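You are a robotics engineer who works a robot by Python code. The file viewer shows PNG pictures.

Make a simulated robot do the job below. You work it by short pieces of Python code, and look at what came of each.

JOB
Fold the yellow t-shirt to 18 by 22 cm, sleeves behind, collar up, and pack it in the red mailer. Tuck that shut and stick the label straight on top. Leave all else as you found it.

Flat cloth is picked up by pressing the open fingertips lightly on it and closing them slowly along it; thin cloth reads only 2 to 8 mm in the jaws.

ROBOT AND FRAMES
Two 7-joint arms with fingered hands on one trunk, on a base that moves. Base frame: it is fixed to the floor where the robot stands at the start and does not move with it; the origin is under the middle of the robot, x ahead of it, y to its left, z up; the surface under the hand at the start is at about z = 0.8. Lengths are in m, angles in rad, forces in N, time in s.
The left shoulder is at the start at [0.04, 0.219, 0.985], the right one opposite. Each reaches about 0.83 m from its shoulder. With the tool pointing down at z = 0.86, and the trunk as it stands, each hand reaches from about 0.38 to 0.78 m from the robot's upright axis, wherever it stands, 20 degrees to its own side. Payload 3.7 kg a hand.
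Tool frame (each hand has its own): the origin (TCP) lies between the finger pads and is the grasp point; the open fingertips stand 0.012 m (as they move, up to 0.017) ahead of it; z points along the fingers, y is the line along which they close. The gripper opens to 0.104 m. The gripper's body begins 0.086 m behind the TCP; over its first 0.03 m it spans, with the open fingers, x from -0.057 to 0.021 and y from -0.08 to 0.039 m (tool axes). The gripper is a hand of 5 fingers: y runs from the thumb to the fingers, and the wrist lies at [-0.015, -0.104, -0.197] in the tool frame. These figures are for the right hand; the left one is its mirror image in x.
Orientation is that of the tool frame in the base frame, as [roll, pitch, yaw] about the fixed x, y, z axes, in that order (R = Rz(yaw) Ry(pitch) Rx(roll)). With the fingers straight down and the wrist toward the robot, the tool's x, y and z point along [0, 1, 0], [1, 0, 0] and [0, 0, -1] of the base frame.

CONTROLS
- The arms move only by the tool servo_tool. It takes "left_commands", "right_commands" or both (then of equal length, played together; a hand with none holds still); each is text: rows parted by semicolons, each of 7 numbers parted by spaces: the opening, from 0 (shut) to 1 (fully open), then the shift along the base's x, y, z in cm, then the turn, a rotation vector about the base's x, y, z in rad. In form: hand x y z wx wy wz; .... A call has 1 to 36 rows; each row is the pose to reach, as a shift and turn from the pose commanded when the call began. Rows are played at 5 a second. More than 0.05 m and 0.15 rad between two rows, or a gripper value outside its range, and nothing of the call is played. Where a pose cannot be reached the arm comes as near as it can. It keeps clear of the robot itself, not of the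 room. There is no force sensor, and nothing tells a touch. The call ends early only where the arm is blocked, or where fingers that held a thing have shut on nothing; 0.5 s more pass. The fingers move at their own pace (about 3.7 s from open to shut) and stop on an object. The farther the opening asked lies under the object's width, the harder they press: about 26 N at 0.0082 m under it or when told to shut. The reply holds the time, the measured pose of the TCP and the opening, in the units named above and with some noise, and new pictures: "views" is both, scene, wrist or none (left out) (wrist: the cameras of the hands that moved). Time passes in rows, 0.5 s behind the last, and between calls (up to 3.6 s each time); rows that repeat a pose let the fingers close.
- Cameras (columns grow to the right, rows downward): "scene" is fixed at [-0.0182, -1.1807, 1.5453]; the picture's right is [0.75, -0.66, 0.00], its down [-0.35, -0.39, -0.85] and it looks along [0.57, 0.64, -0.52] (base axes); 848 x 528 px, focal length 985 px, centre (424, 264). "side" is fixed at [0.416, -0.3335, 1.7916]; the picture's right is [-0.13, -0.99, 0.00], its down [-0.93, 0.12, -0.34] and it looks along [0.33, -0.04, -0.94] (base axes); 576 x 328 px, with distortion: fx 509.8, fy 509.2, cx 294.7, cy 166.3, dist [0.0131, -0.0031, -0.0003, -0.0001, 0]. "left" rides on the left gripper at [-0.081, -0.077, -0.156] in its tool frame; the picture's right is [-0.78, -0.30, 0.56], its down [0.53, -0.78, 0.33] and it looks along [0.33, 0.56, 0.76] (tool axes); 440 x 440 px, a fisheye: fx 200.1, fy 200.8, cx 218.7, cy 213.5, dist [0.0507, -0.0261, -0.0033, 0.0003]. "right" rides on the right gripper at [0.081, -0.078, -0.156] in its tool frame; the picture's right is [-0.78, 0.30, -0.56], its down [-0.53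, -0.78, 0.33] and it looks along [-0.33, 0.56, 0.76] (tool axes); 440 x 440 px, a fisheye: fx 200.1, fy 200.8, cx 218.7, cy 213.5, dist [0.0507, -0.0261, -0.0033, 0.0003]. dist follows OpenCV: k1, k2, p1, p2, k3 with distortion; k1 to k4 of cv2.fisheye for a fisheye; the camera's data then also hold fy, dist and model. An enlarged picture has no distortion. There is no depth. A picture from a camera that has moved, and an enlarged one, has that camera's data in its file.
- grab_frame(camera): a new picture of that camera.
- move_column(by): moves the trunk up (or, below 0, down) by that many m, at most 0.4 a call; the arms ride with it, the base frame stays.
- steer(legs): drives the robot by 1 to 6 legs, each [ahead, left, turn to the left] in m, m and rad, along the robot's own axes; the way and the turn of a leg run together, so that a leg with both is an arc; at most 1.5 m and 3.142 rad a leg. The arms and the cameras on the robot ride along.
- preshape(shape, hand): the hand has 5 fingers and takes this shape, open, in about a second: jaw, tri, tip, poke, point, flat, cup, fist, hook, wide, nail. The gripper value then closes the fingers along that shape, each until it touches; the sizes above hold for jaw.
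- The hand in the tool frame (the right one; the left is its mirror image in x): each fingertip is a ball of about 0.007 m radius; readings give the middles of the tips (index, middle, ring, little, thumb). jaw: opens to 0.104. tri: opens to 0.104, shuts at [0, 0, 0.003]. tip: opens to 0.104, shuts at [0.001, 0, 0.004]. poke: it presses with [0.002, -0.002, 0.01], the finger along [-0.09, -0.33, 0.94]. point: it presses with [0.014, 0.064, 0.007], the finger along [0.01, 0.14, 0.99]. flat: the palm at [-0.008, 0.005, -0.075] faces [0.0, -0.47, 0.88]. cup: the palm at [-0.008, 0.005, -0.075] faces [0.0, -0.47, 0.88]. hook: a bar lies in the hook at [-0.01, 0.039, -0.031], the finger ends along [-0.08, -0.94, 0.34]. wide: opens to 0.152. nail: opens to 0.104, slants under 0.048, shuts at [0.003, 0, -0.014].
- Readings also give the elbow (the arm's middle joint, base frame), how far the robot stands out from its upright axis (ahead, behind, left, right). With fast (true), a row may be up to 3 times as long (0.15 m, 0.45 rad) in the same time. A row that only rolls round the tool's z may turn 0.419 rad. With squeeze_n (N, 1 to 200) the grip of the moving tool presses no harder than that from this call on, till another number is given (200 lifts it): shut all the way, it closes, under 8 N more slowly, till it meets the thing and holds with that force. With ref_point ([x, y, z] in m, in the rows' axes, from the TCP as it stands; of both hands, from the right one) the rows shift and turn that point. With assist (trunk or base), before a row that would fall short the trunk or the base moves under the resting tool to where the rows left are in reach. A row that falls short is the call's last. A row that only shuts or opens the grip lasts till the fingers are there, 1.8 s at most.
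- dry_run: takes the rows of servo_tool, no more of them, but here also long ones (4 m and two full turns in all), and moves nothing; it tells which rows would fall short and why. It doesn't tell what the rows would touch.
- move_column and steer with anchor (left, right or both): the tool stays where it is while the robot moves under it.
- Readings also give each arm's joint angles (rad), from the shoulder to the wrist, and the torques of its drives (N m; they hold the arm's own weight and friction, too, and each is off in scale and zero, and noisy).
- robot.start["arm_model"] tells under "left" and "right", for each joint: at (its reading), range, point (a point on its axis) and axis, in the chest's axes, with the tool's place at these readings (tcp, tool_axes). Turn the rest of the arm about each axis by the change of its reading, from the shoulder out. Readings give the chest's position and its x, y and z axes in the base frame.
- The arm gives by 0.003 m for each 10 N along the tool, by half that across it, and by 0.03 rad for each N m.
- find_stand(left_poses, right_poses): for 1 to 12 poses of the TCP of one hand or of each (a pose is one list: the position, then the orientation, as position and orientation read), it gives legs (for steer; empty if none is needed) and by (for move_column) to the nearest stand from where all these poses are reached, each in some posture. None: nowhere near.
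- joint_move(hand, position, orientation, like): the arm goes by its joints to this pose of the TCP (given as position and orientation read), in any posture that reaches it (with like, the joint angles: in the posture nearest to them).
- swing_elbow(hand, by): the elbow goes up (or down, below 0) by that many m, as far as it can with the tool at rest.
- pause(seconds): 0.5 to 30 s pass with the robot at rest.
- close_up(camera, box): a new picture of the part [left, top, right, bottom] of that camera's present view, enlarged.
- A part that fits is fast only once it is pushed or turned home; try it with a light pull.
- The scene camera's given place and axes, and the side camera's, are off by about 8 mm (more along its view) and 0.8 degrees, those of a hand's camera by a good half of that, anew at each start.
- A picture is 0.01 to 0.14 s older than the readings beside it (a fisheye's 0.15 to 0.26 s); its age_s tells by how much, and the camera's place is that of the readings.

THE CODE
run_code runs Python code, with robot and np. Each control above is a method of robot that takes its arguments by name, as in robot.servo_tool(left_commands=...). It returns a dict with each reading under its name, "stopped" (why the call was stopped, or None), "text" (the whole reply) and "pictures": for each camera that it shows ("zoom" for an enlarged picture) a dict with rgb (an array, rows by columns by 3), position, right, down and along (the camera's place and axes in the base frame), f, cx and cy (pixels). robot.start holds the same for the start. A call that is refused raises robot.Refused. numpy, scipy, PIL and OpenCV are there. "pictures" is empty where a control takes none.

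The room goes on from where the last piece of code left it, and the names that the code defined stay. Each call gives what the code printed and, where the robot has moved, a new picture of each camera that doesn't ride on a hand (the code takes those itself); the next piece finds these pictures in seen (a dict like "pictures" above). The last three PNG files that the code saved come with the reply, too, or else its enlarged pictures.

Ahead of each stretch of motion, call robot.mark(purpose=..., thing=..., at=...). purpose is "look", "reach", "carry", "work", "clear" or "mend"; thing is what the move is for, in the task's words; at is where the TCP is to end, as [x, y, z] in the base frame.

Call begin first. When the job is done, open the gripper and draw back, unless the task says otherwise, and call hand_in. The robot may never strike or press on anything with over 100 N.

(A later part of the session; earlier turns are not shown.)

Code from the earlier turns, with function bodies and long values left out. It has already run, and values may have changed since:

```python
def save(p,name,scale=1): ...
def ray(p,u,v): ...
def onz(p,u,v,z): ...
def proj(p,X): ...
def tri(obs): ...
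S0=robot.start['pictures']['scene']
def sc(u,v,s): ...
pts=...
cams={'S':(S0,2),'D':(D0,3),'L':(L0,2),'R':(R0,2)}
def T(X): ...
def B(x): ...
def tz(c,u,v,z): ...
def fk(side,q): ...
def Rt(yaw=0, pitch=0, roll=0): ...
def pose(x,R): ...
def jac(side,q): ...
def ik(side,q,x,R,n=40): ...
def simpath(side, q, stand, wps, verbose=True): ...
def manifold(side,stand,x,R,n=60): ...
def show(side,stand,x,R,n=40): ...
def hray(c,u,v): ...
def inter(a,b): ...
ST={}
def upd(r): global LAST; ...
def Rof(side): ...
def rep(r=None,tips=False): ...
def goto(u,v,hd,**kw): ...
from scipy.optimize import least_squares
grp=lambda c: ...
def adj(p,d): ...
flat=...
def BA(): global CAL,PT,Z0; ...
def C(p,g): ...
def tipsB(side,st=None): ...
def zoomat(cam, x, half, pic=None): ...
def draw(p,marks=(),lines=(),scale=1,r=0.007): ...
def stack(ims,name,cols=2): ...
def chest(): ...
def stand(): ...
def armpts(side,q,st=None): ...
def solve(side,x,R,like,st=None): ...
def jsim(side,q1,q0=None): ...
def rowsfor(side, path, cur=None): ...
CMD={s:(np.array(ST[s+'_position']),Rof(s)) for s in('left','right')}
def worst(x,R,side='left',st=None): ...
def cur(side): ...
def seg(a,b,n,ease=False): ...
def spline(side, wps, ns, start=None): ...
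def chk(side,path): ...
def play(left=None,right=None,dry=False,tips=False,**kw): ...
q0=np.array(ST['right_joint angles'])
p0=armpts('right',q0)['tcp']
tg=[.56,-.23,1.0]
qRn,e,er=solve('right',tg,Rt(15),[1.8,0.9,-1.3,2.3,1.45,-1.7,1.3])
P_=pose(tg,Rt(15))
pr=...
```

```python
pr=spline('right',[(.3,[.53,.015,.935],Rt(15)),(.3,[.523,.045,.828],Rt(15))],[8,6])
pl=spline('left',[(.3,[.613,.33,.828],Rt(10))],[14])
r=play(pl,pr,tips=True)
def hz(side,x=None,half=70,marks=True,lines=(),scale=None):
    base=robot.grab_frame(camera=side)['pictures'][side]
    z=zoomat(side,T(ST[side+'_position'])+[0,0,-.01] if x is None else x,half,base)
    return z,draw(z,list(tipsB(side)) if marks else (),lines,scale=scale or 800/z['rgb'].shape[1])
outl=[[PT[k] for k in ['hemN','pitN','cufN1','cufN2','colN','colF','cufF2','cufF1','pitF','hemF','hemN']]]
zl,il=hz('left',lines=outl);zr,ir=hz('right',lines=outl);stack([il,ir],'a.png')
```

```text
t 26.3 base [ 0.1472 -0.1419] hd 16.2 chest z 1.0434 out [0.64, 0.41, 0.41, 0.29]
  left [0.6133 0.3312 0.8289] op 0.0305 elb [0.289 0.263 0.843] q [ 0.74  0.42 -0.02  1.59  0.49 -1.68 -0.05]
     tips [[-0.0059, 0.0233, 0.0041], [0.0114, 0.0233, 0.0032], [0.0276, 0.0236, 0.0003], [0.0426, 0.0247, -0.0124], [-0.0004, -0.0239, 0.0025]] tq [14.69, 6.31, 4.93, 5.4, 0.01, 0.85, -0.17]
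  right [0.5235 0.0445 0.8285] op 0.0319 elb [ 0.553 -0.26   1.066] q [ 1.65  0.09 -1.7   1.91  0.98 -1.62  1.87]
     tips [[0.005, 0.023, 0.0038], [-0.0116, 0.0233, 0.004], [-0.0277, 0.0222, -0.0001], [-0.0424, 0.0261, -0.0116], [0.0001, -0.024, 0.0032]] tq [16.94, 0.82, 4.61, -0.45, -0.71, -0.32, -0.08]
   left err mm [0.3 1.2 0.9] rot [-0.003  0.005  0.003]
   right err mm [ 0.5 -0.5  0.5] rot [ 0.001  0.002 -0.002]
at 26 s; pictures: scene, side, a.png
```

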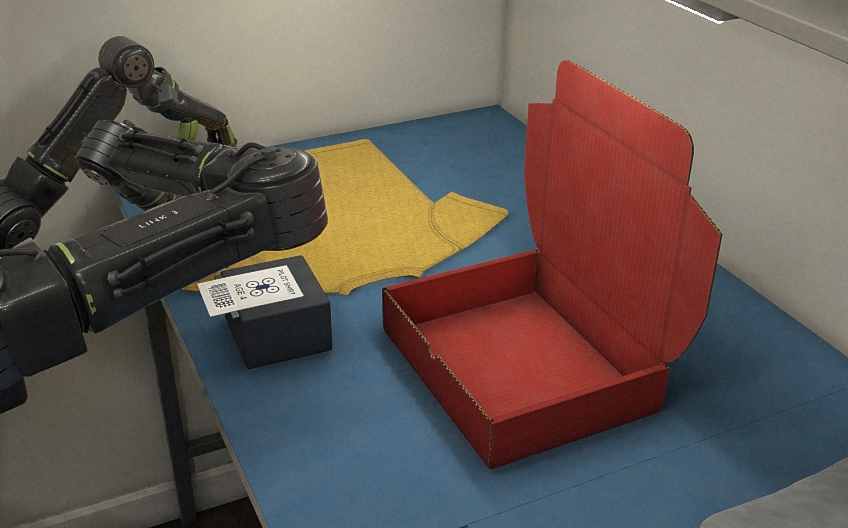

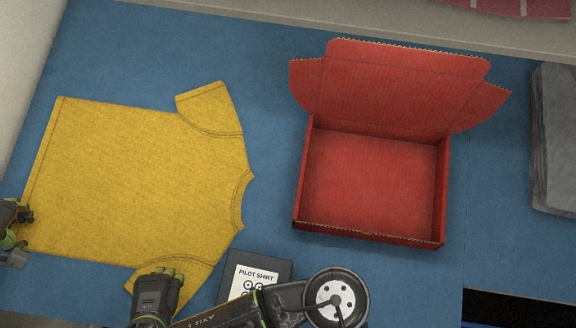

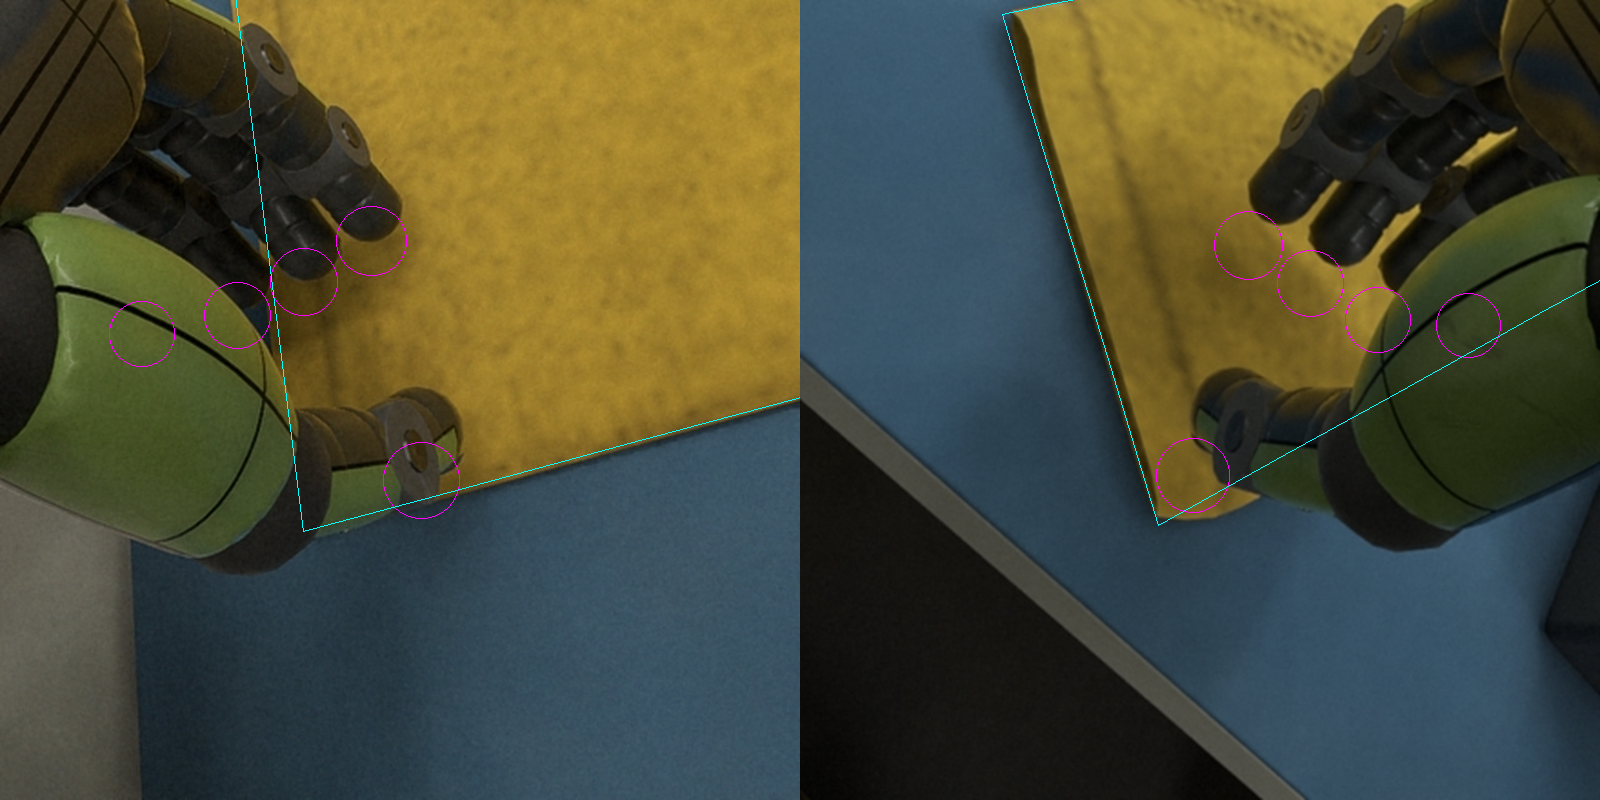

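```python
extra=[]
def zp(z,u,v,W=800):
    s=W/z['rgb'].shape[1];return np.array(sc(u,v,s))
tl=tipsB('left');tr=tipsB('right')
for i,uv in((0,(370,208)),(1,(302,248)),(4,(428,420))): extra.append(('L',zl['raw'],zp(zl,*uv),tl[i],3))
for i,uv in((0,(483,190)),(1,(545,232)),(4,(428,402))): extra.append(('R',zr['raw'],zp(zr,*uv),tr[i],3))
# start picture of the scene camera
t0l=tipsB('left',robot.start);t0r=tipsB('right',robot.start)
extra.append(('S',S0,np.array(sc(400+133,400+315,4)),t0l[4],2.0));extra.append(('S',S0,np.array(sc(400+446,400+222,4)),t0l[0],2.0));extra.append(('S',S0,np.array(sc(400+166,400+1012,4)),t0r[4],3.0))
cams['L3']=(zl['raw'],800/zl['rgb'].shape[1]);cams['R3']=(zr['raw'],800/zr['rgb'].shape[1])
pts['cufN1']['R3']=(208,10);pts['cufN2']['R3']=(362,524)
def BA():
    global CAL,PT,Z0,OFF
    names=list(pts);X0=[tri([(cams[c][0],*sc(*uv,cams[c][1])) for c,uv in pts[k].items()])[0] for k in names]
    hc=[c for c in cams if c[0] in'LR'];nh=len(hc)
    def res(x):
        d=x[:24].reshape(4,6);z0=x[24];of=x[25:25+6*nh].reshape(-1,6);X=x[25+6*nh:].reshape(-1,3);r=[]
        cc={c:adj(cams[c][0],d[grp(c)]+(of[hc.index(c)] if c in hc else 0)) for c in cams}
        for k,Xk in zip(names,X):
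            for c,uv in pts[k].items(): r+=list((proj(cc[c],Xk)-sc(*uv,cams[c][1]))/(0.7 if cc[c].get('model') or c=='S' else 2.5))
            if k in flat:r.append((Xk[2]-z0-flat[k])/0.001)
        for g,p,uv,Xk,sg in extra: r+=list((proj(adj(p,d[grp(g)]),Xk)-uv)/sg)
        for i in range(4):
            s=1 if i<2 else .6
            r+=list(d[i,:3]/(0.006*s))+list(d[i,3:]/(0.009*s))
        r+=list((of[:,:3]/.0025).ravel())+list((of[:,3:]/.005).ravel())
        return np.array(r)
    o=least_squares(res,np.r_[np.zeros(24),.8,np.zeros(6*nh),np.ravel(X0)],loss='soft_l1',x_scale=0.005,max_nfev=60)
    CAL=o.x[:24].reshape(4,6);Z0=o.x[24];PT={k:T(X) for k,X in zip(names,o.x[25+6*nh:].reshape(-1,3))}
    cov=np.linalg.inv(o.jac.T@o.jac);print('rms',np.sqrt(np.mean(o.fun**2)),'z0',Z0,'+-',np.sqrt(cov[24,24]));print(CAL)
BA()
for k in ['hemN','hemF','pitN','pitF','cufN1','cufN2','cufF1','cufF2','colN','colF','labFL','labFR','labNL','labNR','tabcorner','tabNL']:print(k,PT[k])
outl=[[PT[k] for k in ['hemN','pitN','cufN1','cufN2','colN','colF','cufF2','cufF1','pitF','hemF','hemN']]]
zl,il=hz('left',lines=outl);zr,ir=hz('right',lines=outl);stack([il,ir],'a.png')
```

```text
rms 0.7124933169137251 z0 0.8019801555982353 +- 0.002152636341884869
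[[-0.0118  0.0041  0.0043 -0.0004  0.0031 -0.0036]
 [ 0.0013  0.0037 -0.0093 -0.0039  0.0054 -0.0086]
 [ 0.0019 -0.0005 -0.0006 -0.008  -0.0006  0.0107]
 [-0.0003  0.0058 -0.0052  0.0035 -0.0034  0.0062]]
hemN [0.5804 0.3712 0.804 ]
hemF [0.9103 0.3729 0.804 ]
pitN [0.5784 0.1092 0.8043]
pitF [0.9121 0.1089 0.8041]
cufN1 [0.5418 0.1254 0.8043]
cufN2 [0.4848 0.0326 0.8038]
cufF1 [0.9528 0.1243 0.8049]
cufF2 [1.0053 0.0313 0.8041]
colN [ 0.6913 -0.0789  0.8029]
colF [ 0.7996 -0.079   0.8032]
labFL [ 0.6077 -0.0885  0.8768]
labFR [ 0.6032 -0.1643  0.8765]
labNL [ 0.4937 -0.0817  0.8751]
labNR [ 0.4888 -0.1582  0.8759]
tabcorner [1.2041 0.4221 0.8016]
tabNL [0.4671 0.4246 0.8017]
at 26 s; pictures: a.png
```

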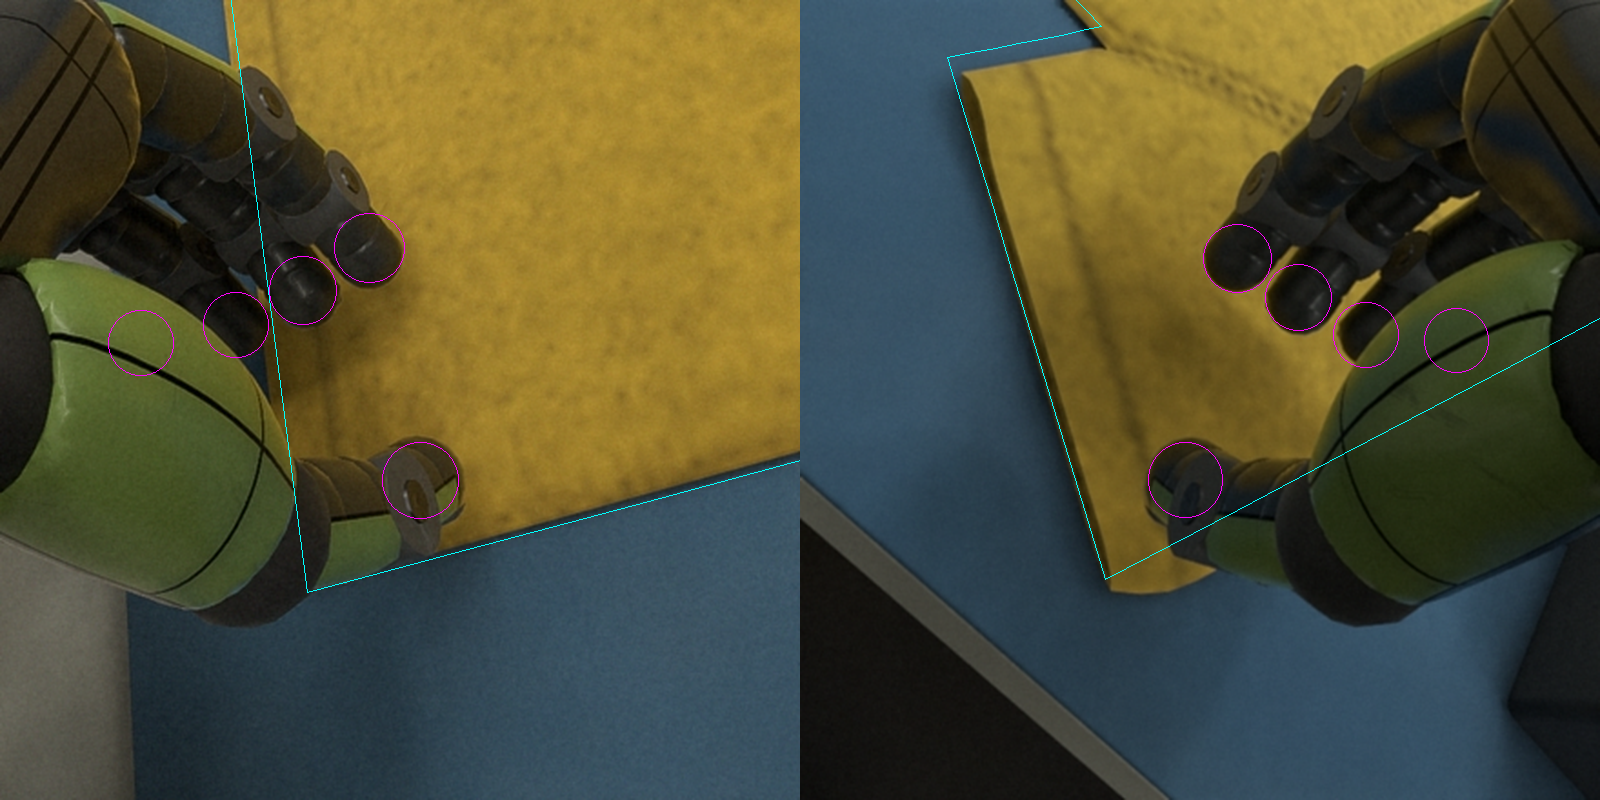

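```python
def tq(s): return np.array(ST[s+'_joint torques'])
def force(side,t0):
    # change of the external force on the tool (table frame) from the change of the drive torques
    _,_,_,J=jac(side,ST[side+'_joint angles']);c,Rc=chest()
    f=np.linalg.lstsq(J[:3].T,-(tq(side)-t0),rcond=None)[0];return np.round(T(Rc@f),1)
t0={s:tq(s) for s in('left','right')}
for z,n in ((.819,2),(.816,1),(.813,1)):
    r=play(spline('left',[(.3,[.607,.331,z],Rt(10))],[n]),spline('right',[(.3,[.516,.042,z],Rt(15))],[n]),tips=True)
    print('   F',force('left',t0['left']),force('right',t0['right']))
    if max(ST['left_position'][2],ST['right_position'][2])-z>0.0022: break
zl,il=hz('left');zr,ir=hz('right');stack([il,ir],'a.png')
```

```text
t 27.1 base [ 0.1472 -0.1419] hd 16.2 chest z 1.0434 out [0.64, 0.41, 0.41, 0.29]
  left [0.6068 0.3318 0.8205] op 0.0305 elb [0.281 0.262 0.837] q [ 0.7   0.43 -0.01  1.61  0.49 -1.66 -0.05]
     tips [[-0.0059, 0.0233, 0.0041], [0.0114, 0.0233, 0.0032], [0.0276, 0.0236, 0.0003], [0.0426, 0.0247, -0.0124], [-0.0004, -0.0239, 0.0025]] tq [13.88, 7.09, 4.6, 5.46, 0.05, 0.92, -0.19]
  right [0.5157 0.0424 0.8193] op 0.0319 elb [ 0.553 -0.258  1.06 ] q [ 1.63  0.08 -1.71  1.93  0.96 -1.63  1.9 ]
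     tips [[0.005, 0.023, 0.0038], [-0.0116, 0.0233, 0.004], [-0.0277, 0.0222, -0.0001], [-0.0424, 0.0261, -0.0116], [0.0001, -0.024, 0.0032]] tq [16.09, 0.9, 4.6, -0.28, -0.76, -0.37, -0.04]
   left err mm [-0.2  0.8  1.5] rot [-0.003  0.003  0.005]
   right err mm [-0.3  0.4  0.3] rot [ 0.001  0.002 -0.002]
   F [ 1.4 -0.4  0.6] [ 0.2 -0.1  1.2]
t 27.7 base [ 0.1473 -0.142 ] hd 16.2 chest z 1.0434 out [0.64, 0.41, 0.41, 0.29]
  left [0.6071 0.3323 0.8184] op 0.0302 elb [0.28  0.262 0.835] q [ 0.7   0.43 -0.01  1.61  0.49 -1.66 -0.05]
     tips [[-0.0059, 0.0233, 0.0041], [0.0114, 0.0233, 0.0032], [0.0276, 0.0236, 0.0003], [0.0426, 0.0247, -0.0124], [-0.0004, -0.0239, 0.0025]] tq [12.46, 6.2, 5.48, 4.94, -0.06, 0.64, -0.15]
  right [0.5158 0.0421 0.8166] op 0.0319 elb [ 0.554 -0.258  1.059] q [ 1.63  0.08 -1.71  1.93  0.96 -1.62  1.9 ]
     tips [[0.005, 0.023, 0.0038], [-0.0116, 0.0233, 0.004], [-0.0277, 0.0222, -0.0001], [-0.0424, 0.0261, -0.0116], [0.0001, -0.024, 0.0032]] tq [16.06, -0.34, 4.35, -0.71, -0.84, -0.23, -0.03]
   left err mm [0.1 1.3 2.4] rot [-0.002  0.001  0.005]
   right err mm [-0.2  0.1  0.6] rot [ 0.001  0.002 -0.002]
   F [ 1.7 -0.1  2.6] [ 0.  -3.   2.9]
at 28 s; pictures: scene, side, a.png
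```

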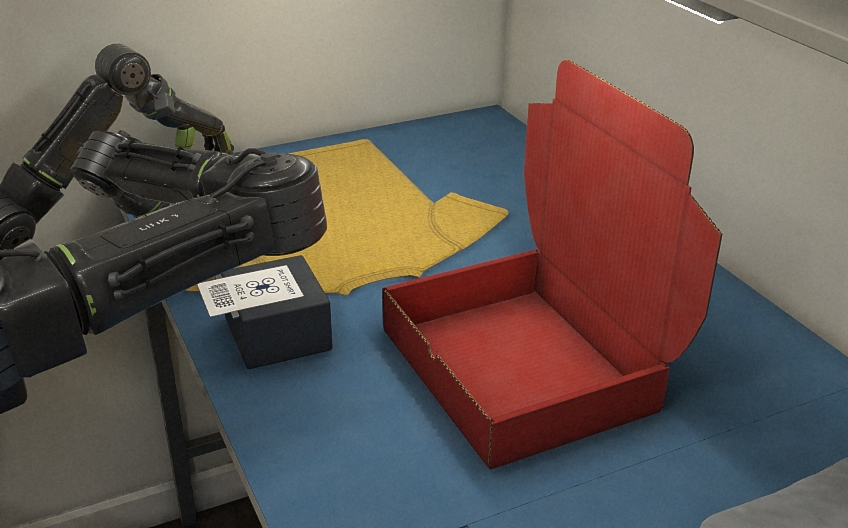

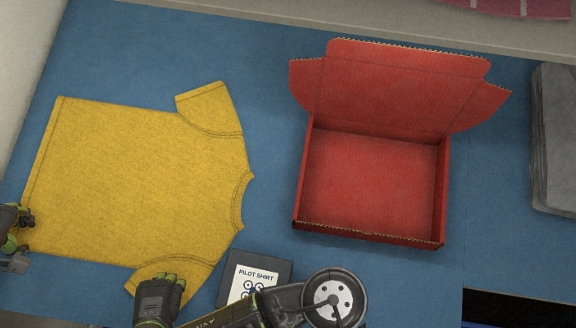

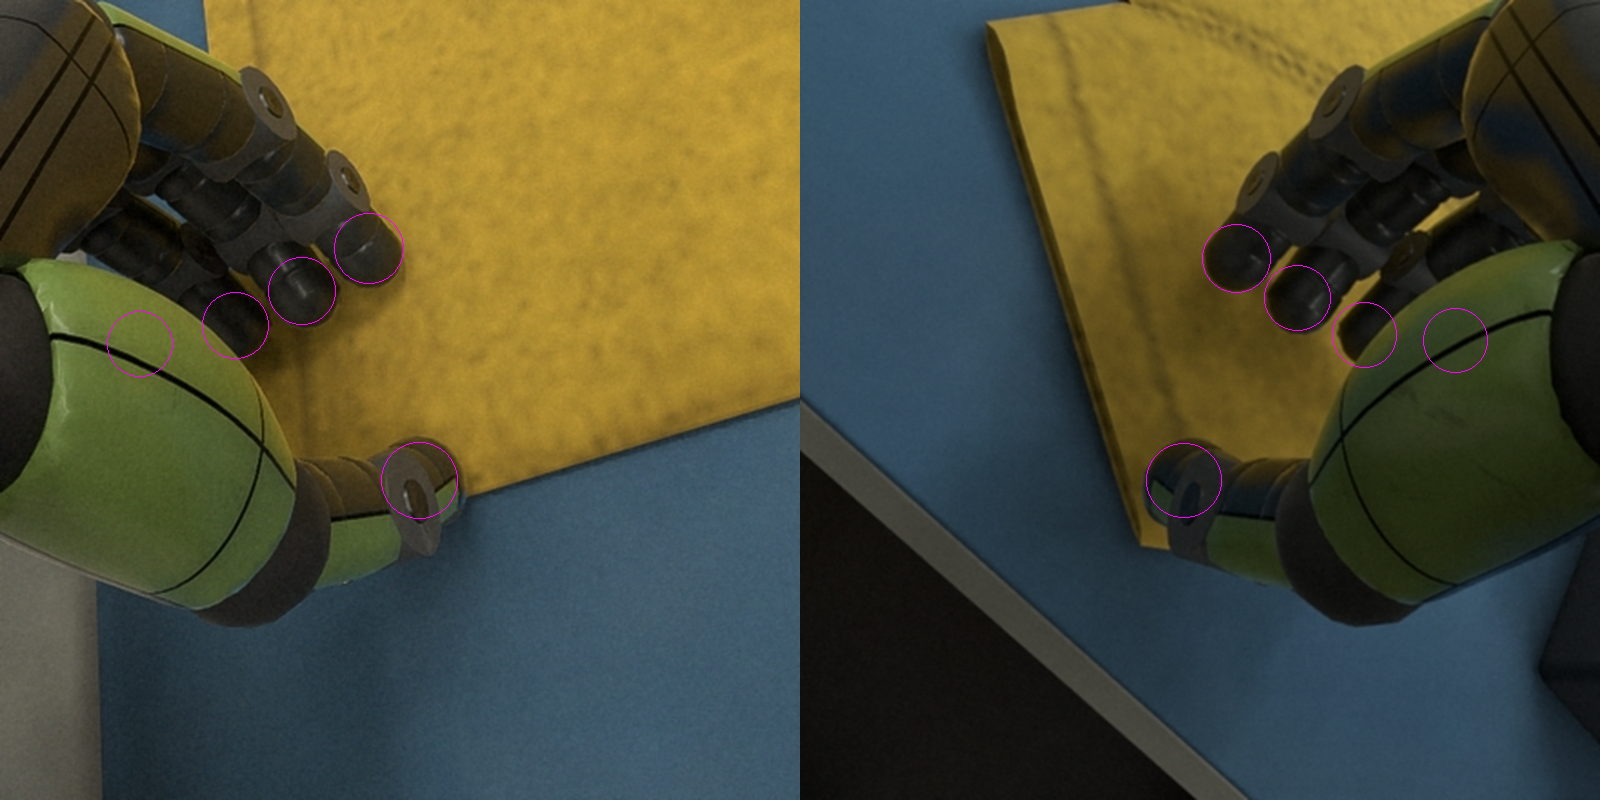

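```python
r=play([(.3,[.607,.331,.8142],Rt(10))],[(.3,[.516,.042,.8132],Rt(15))],tips=True)
print('   F',force('left',t0['left']),force('right',t0['right']))
```

```text
t 28.3 base [ 0.1472 -0.1419] hd 16.2 chest z 1.0434 out [0.64, 0.41, 0.41, 0.29]
  left [0.6075 0.3323 0.818 ] op 0.0305 elb [0.28  0.262 0.835] q [ 0.7   0.43 -0.01  1.61  0.49 -1.65 -0.05]
     tips [[-0.0057, 0.0223, 0.0035], [0.0114, 0.0233, 0.0032], [0.0276, 0.0236, 0.0003], [0.0426, 0.0247, -0.0124], [-0.0004, -0.0239, 0.0025]] tq [12.17, 6.05, 3.89, 3.58, 0.02, 0.38, -0.3]
  right [0.5161 0.0422 0.8133] op 0.0319 elb [ 0.553 -0.257  1.057] q [ 1.62  0.08 -1.72  1.92  0.95 -1.62  1.9 ]
     tips [[0.005, 0.023, 0.0038], [-0.0116, 0.0233, 0.004], [-0.0277, 0.0222, -0.0001], [-0.0424, 0.0261, -0.0116], [0.0001, -0.024, 0.0032]] tq [16.53, 0.14, 4.71, -0.59, -0.72, -0.31, -0.03]
   left err mm [0.5 1.3 3.8] rot [-0.002 -0.002  0.005]
   right err mm [0.1 0.2 0.1] rot [ 0.001  0.002 -0.002]
   F [-0.9 -0.5  5.4] [ 0.2 -1.6  1.1]
at 28 s; pictures: scene, side
```

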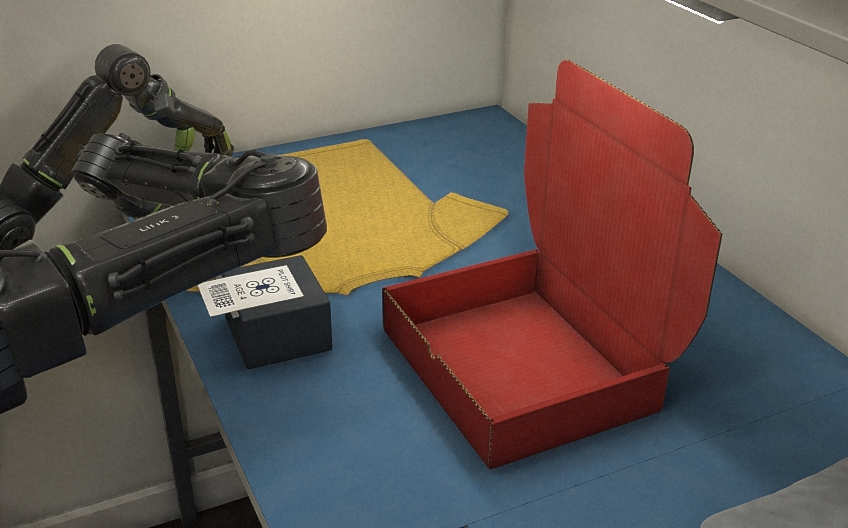

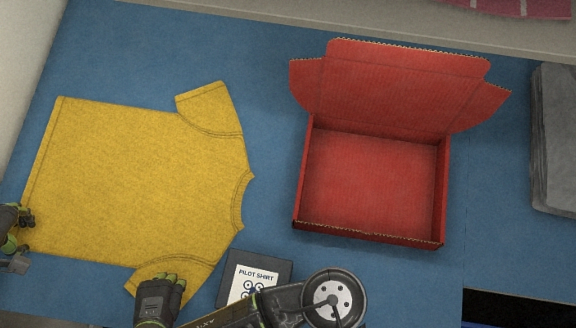

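```python
for z in (.8105,.808,.8055,.803):
    r=play(None,[(.3,[.516,.042,z],Rt(15))],tips=False)
    print('   F',force('right',t0['right']),ST['right_fingertips'])
    if ST['right_position'][2]-z>0.0018: break
zl,il=hz('left');zr,ir=hz('right');stack([il,ir],'a.png')
```

```text
t 28.8 base [ 0.1472 -0.1419] hd 16.2 chest z 1.0434 out [0.64, 0.41, 0.41, 0.29]
  left [0.6074 0.3327 0.818 ] op 0.0302 elb [0.28  0.262 0.835] q [ 0.7   0.43 -0.01  1.61  0.49 -1.65 -0.05]
  right [0.5162 0.0422 0.8121] op 0.0319 elb [ 0.553 -0.257  1.056] q [ 1.62  0.08 -1.72  1.92  0.95 -1.62  1.9 ]
   right err mm [0.2 0.2 1.6] rot [ 0.001 -0.    -0.002]
   F [ 0.3 -2.6  4.5] [[0.005, 0.023, 0.0038], [-0.0101, 0.0212, 0.0043], [-0.0277, 0.0222, -0.0001], [-0.0424, 0.0261, -0.0116], [0.0001, -0.024, 0.0032]]
t 29.5 base [ 0.1472 -0.1419] hd 16.2 chest z 1.0435 out [0.64, 0.41, 0.41, 0.29]
  left [0.6073 0.3325 0.8179] op 0.0305 elb [0.28  0.262 0.835] q [ 0.7   0.43 -0.01  1.61  0.49 -1.65 -0.05]
  right [0.5161 0.0422 0.8121] op 0.03 elb [ 0.553 -0.258  1.055] q [ 1.62  0.08 -1.72  1.92  0.94 -1.62  1.9 ]
   right err mm [0.1 0.2 4.1] rot [ 0.003  0.    -0.002]
   F [-0.1 -1.   7.9] [[0.005, 0.023, 0.0038], [-0.0101, 0.0212, 0.0043], [-0.0277, 0.0222, -0.0001], [-0.0424, 0.0261, -0.0116], [-0.0002, -0.023, 0.0033]]
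at 30 s; pictures: scene, side, a.png
```

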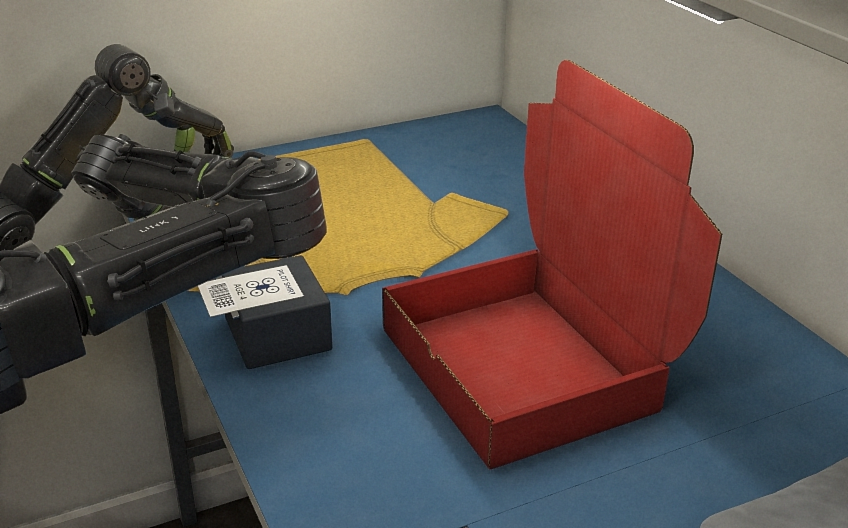

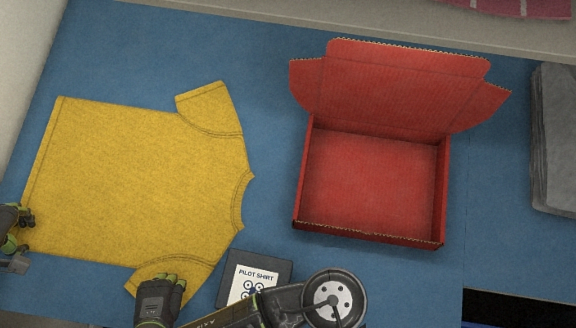

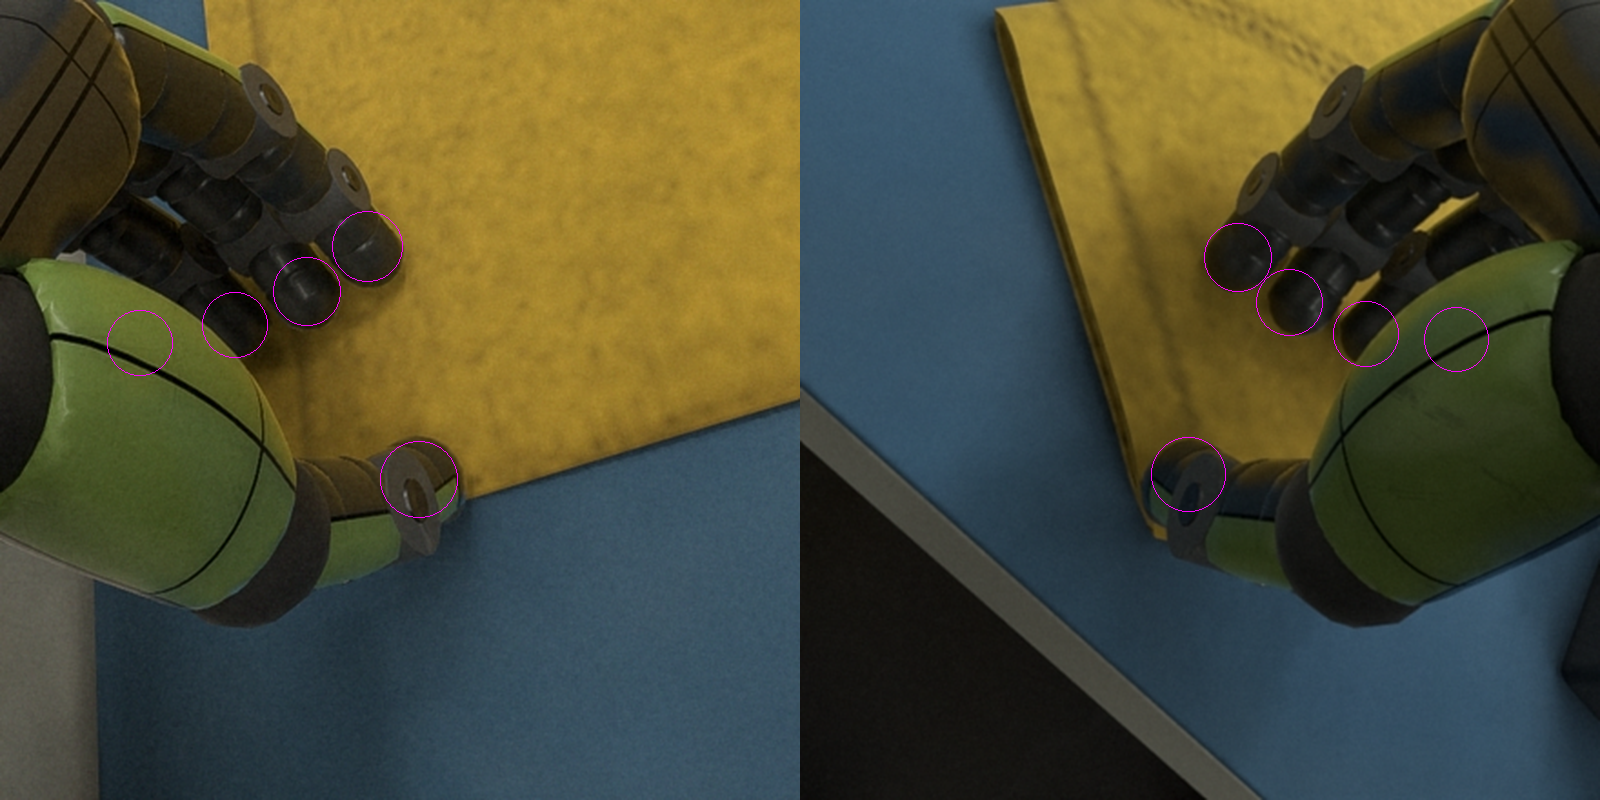

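```python
robot.mark(purpose='work',thing='yellow t-shirt: pinch and fold the near side',at=list(map(float,B([.69,.33,.825]))))
pl=seg(cur('left'),(0,[.613,.332,.8148],Rt(10)),8);pr=seg((.3,[.516,.042,.809],Rt(15)),(0,[.522,.0435,.8092],Rt(15)),8)
r=play(pl+[pl[-1]]*2,pr+[pr[-1]]*2,tips=True)
zl,il=hz('left');zr,ir=hz('right');stack([il,ir],'a.png')
```

```text
t 33.1 base [ 0.1472 -0.1419] hd 16.2 chest z 1.0434 out [0.62, 0.41, 0.41, 0.29]
  left [0.6119 0.3328 0.8179] op 0.0 elb [0.283 0.262 0.838] q [ 0.71  0.42 -0.02  1.59  0.49 -1.64 -0.06]
     tips [[-0.0072, 0.0068, 0.0044], [0.0111, 0.005, 0.0043], [0.0272, 0.0009, 0.0003], [0.0418, 0.0018, -0.0113], [0.0008, -0.0008, 0.0014]] tq [11.82, 5.48, 3.47, 3.57, -0.1, 0.43, -0.17]
  right [0.5211 0.0438 0.8112] op 0.0034 elb [ 0.554 -0.259  1.054] q [ 1.61  0.09 -1.72  1.91  0.94 -1.6   1.88]
     tips [[0.004, 0.0104, 0.004], [-0.0105, 0.0065, 0.0023], [-0.0284, 0.0045, -0.0001], [-0.0426, 0.0072, -0.0126], [0.0, 0.004, -0.0019]] tq [14.69, 0.78, 3.14, -0.84, -0.45, -0.65, -0.13]
   left err mm [-1.1  0.8  3.1] rot [-0.002  0.001  0.005]
   right err mm [-0.9  0.3  2. ] rot [ 0.003  0.    -0.   ]
at 34 s; pictures: scene, side, a.png
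```

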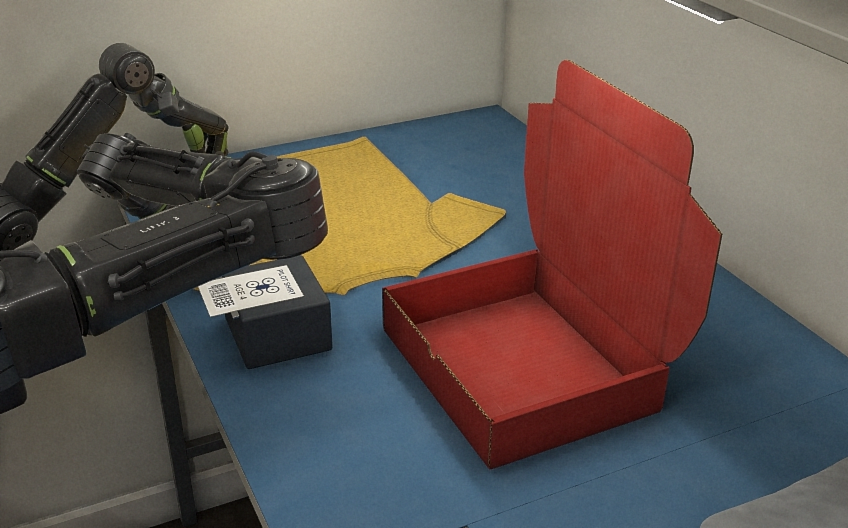

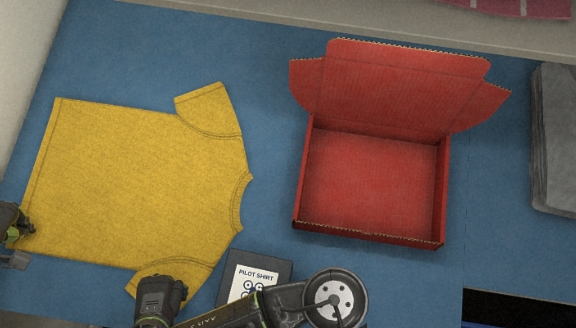

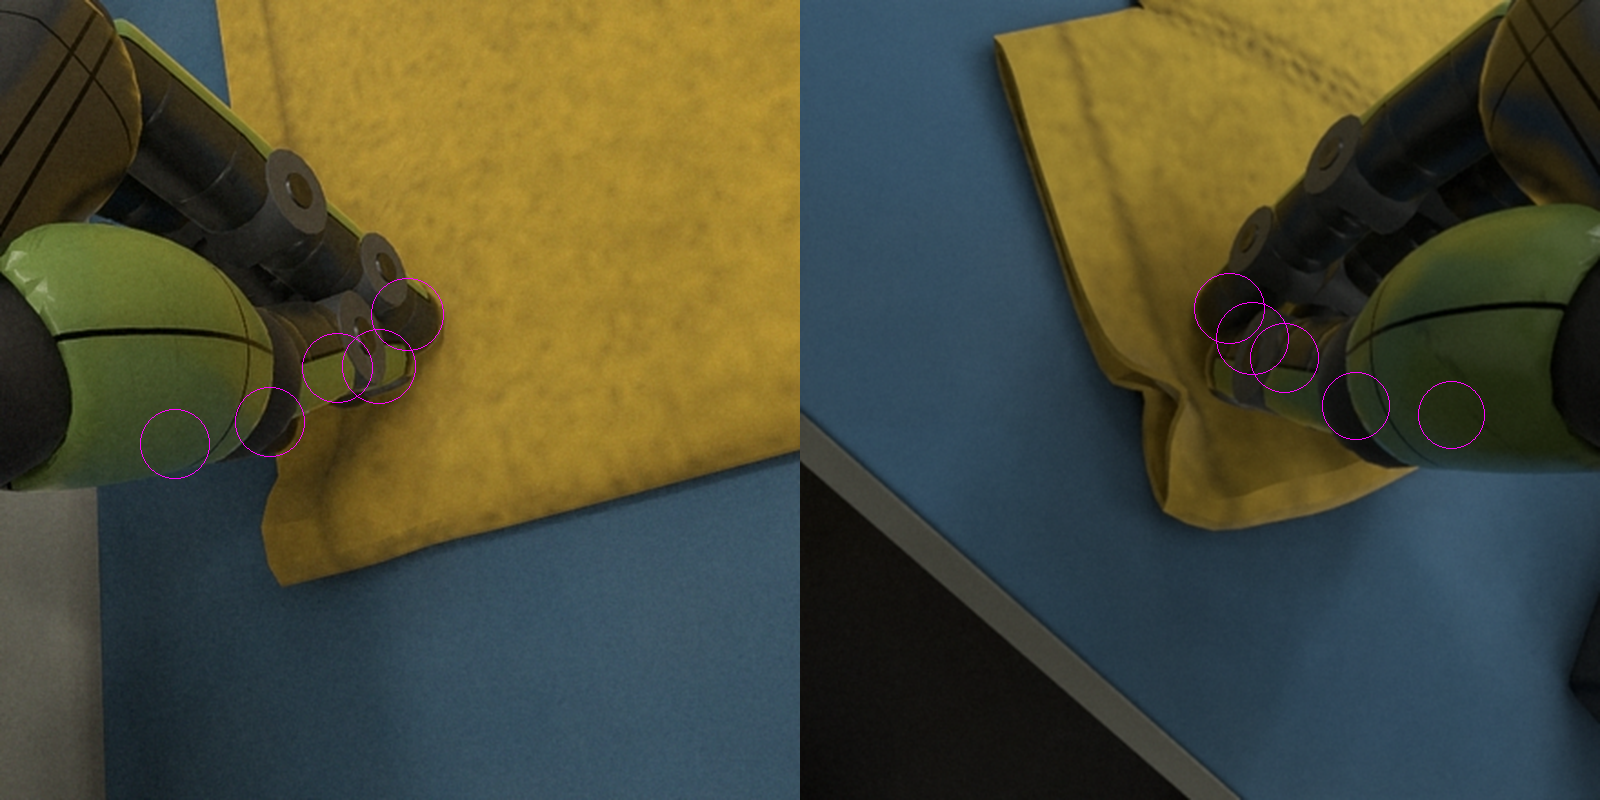

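```python
z1,i1=hz('right',T(ST['left_position']),half=37);z2,i2=hz('left',T(ST['right_position']),half=37)
z3=zoomat('side',T(ST['right_position']),48);z4=zoomat('side',T(ST['left_position']),48)
stack([draw(z1,scale=800/440),draw(z2,scale=800/440),draw(z3,scale=800/576),draw(z4,scale=800/576)],'a.png')
```

```text
at 34 s; pictures: a.png
```

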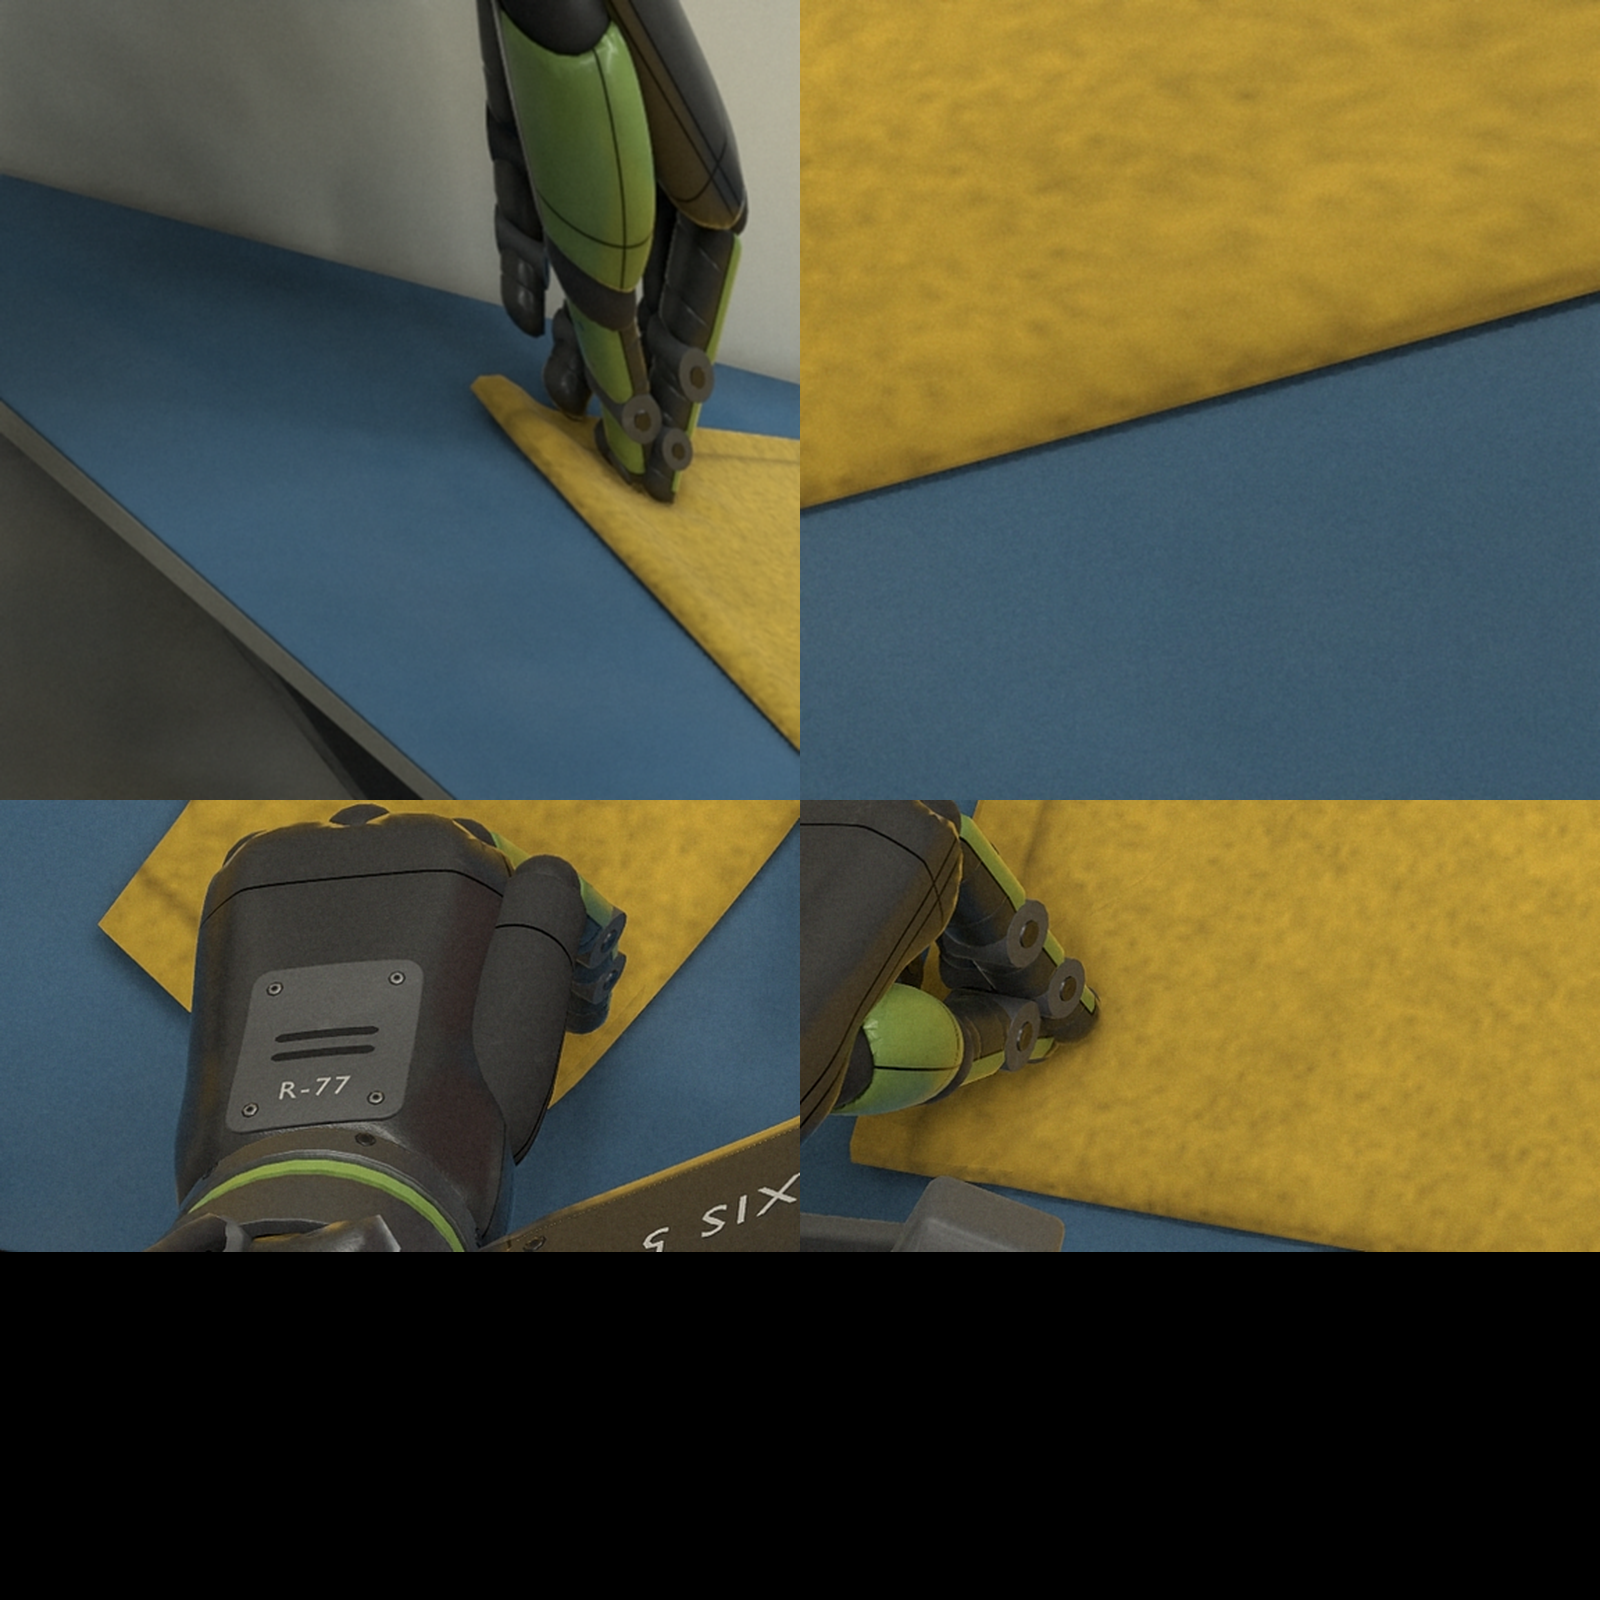

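```python
robot.mark(purpose='mend',thing='yellow t-shirt: new grip at the hem corner',at=list(map(float,B([.6,.33,.83]))))
pl=spline('left',[(0,[.612,.332,.826],Rt(10)),(.5,[.602,.328,.835],Rt(10))],[1,7])
pr=spline('right',[(0,[.525,.044,.83],Rt(15)),(0,[.54,.044,.865],Rt(15))],[3,5])
r=play(pl,pr,tips=True)
zl,il=hz('left',half=110,marks=False);zr,ir=hz('right',half=110,marks=False);stack([il,ir],'a.png')
```

```text
STOPPED stopped in row 3 (right hand): the held thing left the tool; the commanded pose is now the measured one
t 35.1 base [ 0.1472 -0.1419] hd 16.2 chest z 1.0434 out [0.62, 0.41, 0.41, 0.29]
  left [0.61   0.3325 0.8316] op 0.0 elb [0.287 0.264 0.843] q [ 0.74  0.43 -0.02  1.6   0.5  -1.68 -0.05]
     tips [[-0.007, 0.008, 0.0053], [0.0111, 0.005, 0.0043], [0.0271, 0.0057, 0.0008], [0.042, 0.0084, -0.0122], [-0.0004, 0.0005, 0.0015]] tq [15.36, 6.06, 4.55, 5.16, 0.12, 0.84, -0.13]
  right [0.5252 0.0443 0.8291] op 0.0 elb [ 0.554 -0.261  1.064] q [ 1.64  0.09 -1.69  1.91  0.98 -1.62  1.86]
     tips [[0.0067, 0.0037, 0.0049], [-0.0107, 0.0022, 0.0047], [-0.028, 0.0004, -0.0006], [-0.0429, 0.0016, -0.012], [-0.0013, 0.0014, 0.0016]] tq [17.01, 0.83, 4.71, -0.71, -0.7, -0.34, -0.08]
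   left err mm [ 8.   4.5 -3.4] rot [-0.003  0.003  0.003]
   command reset to measured
   right err mm [-14.8   0.3 -35.9] rot [-0.     0.002 -0.002]
   command reset to measured
: [[1.0, 0.0, -0.0019], [0.0, 1.0, -0.0015], [0.0019, 0.0015, 1.0]]
stopped in row 3 (right hand): the held thing left the tool; the commanded pose is now the measured one
at 36 s; pictures: scene, side, a.png
```

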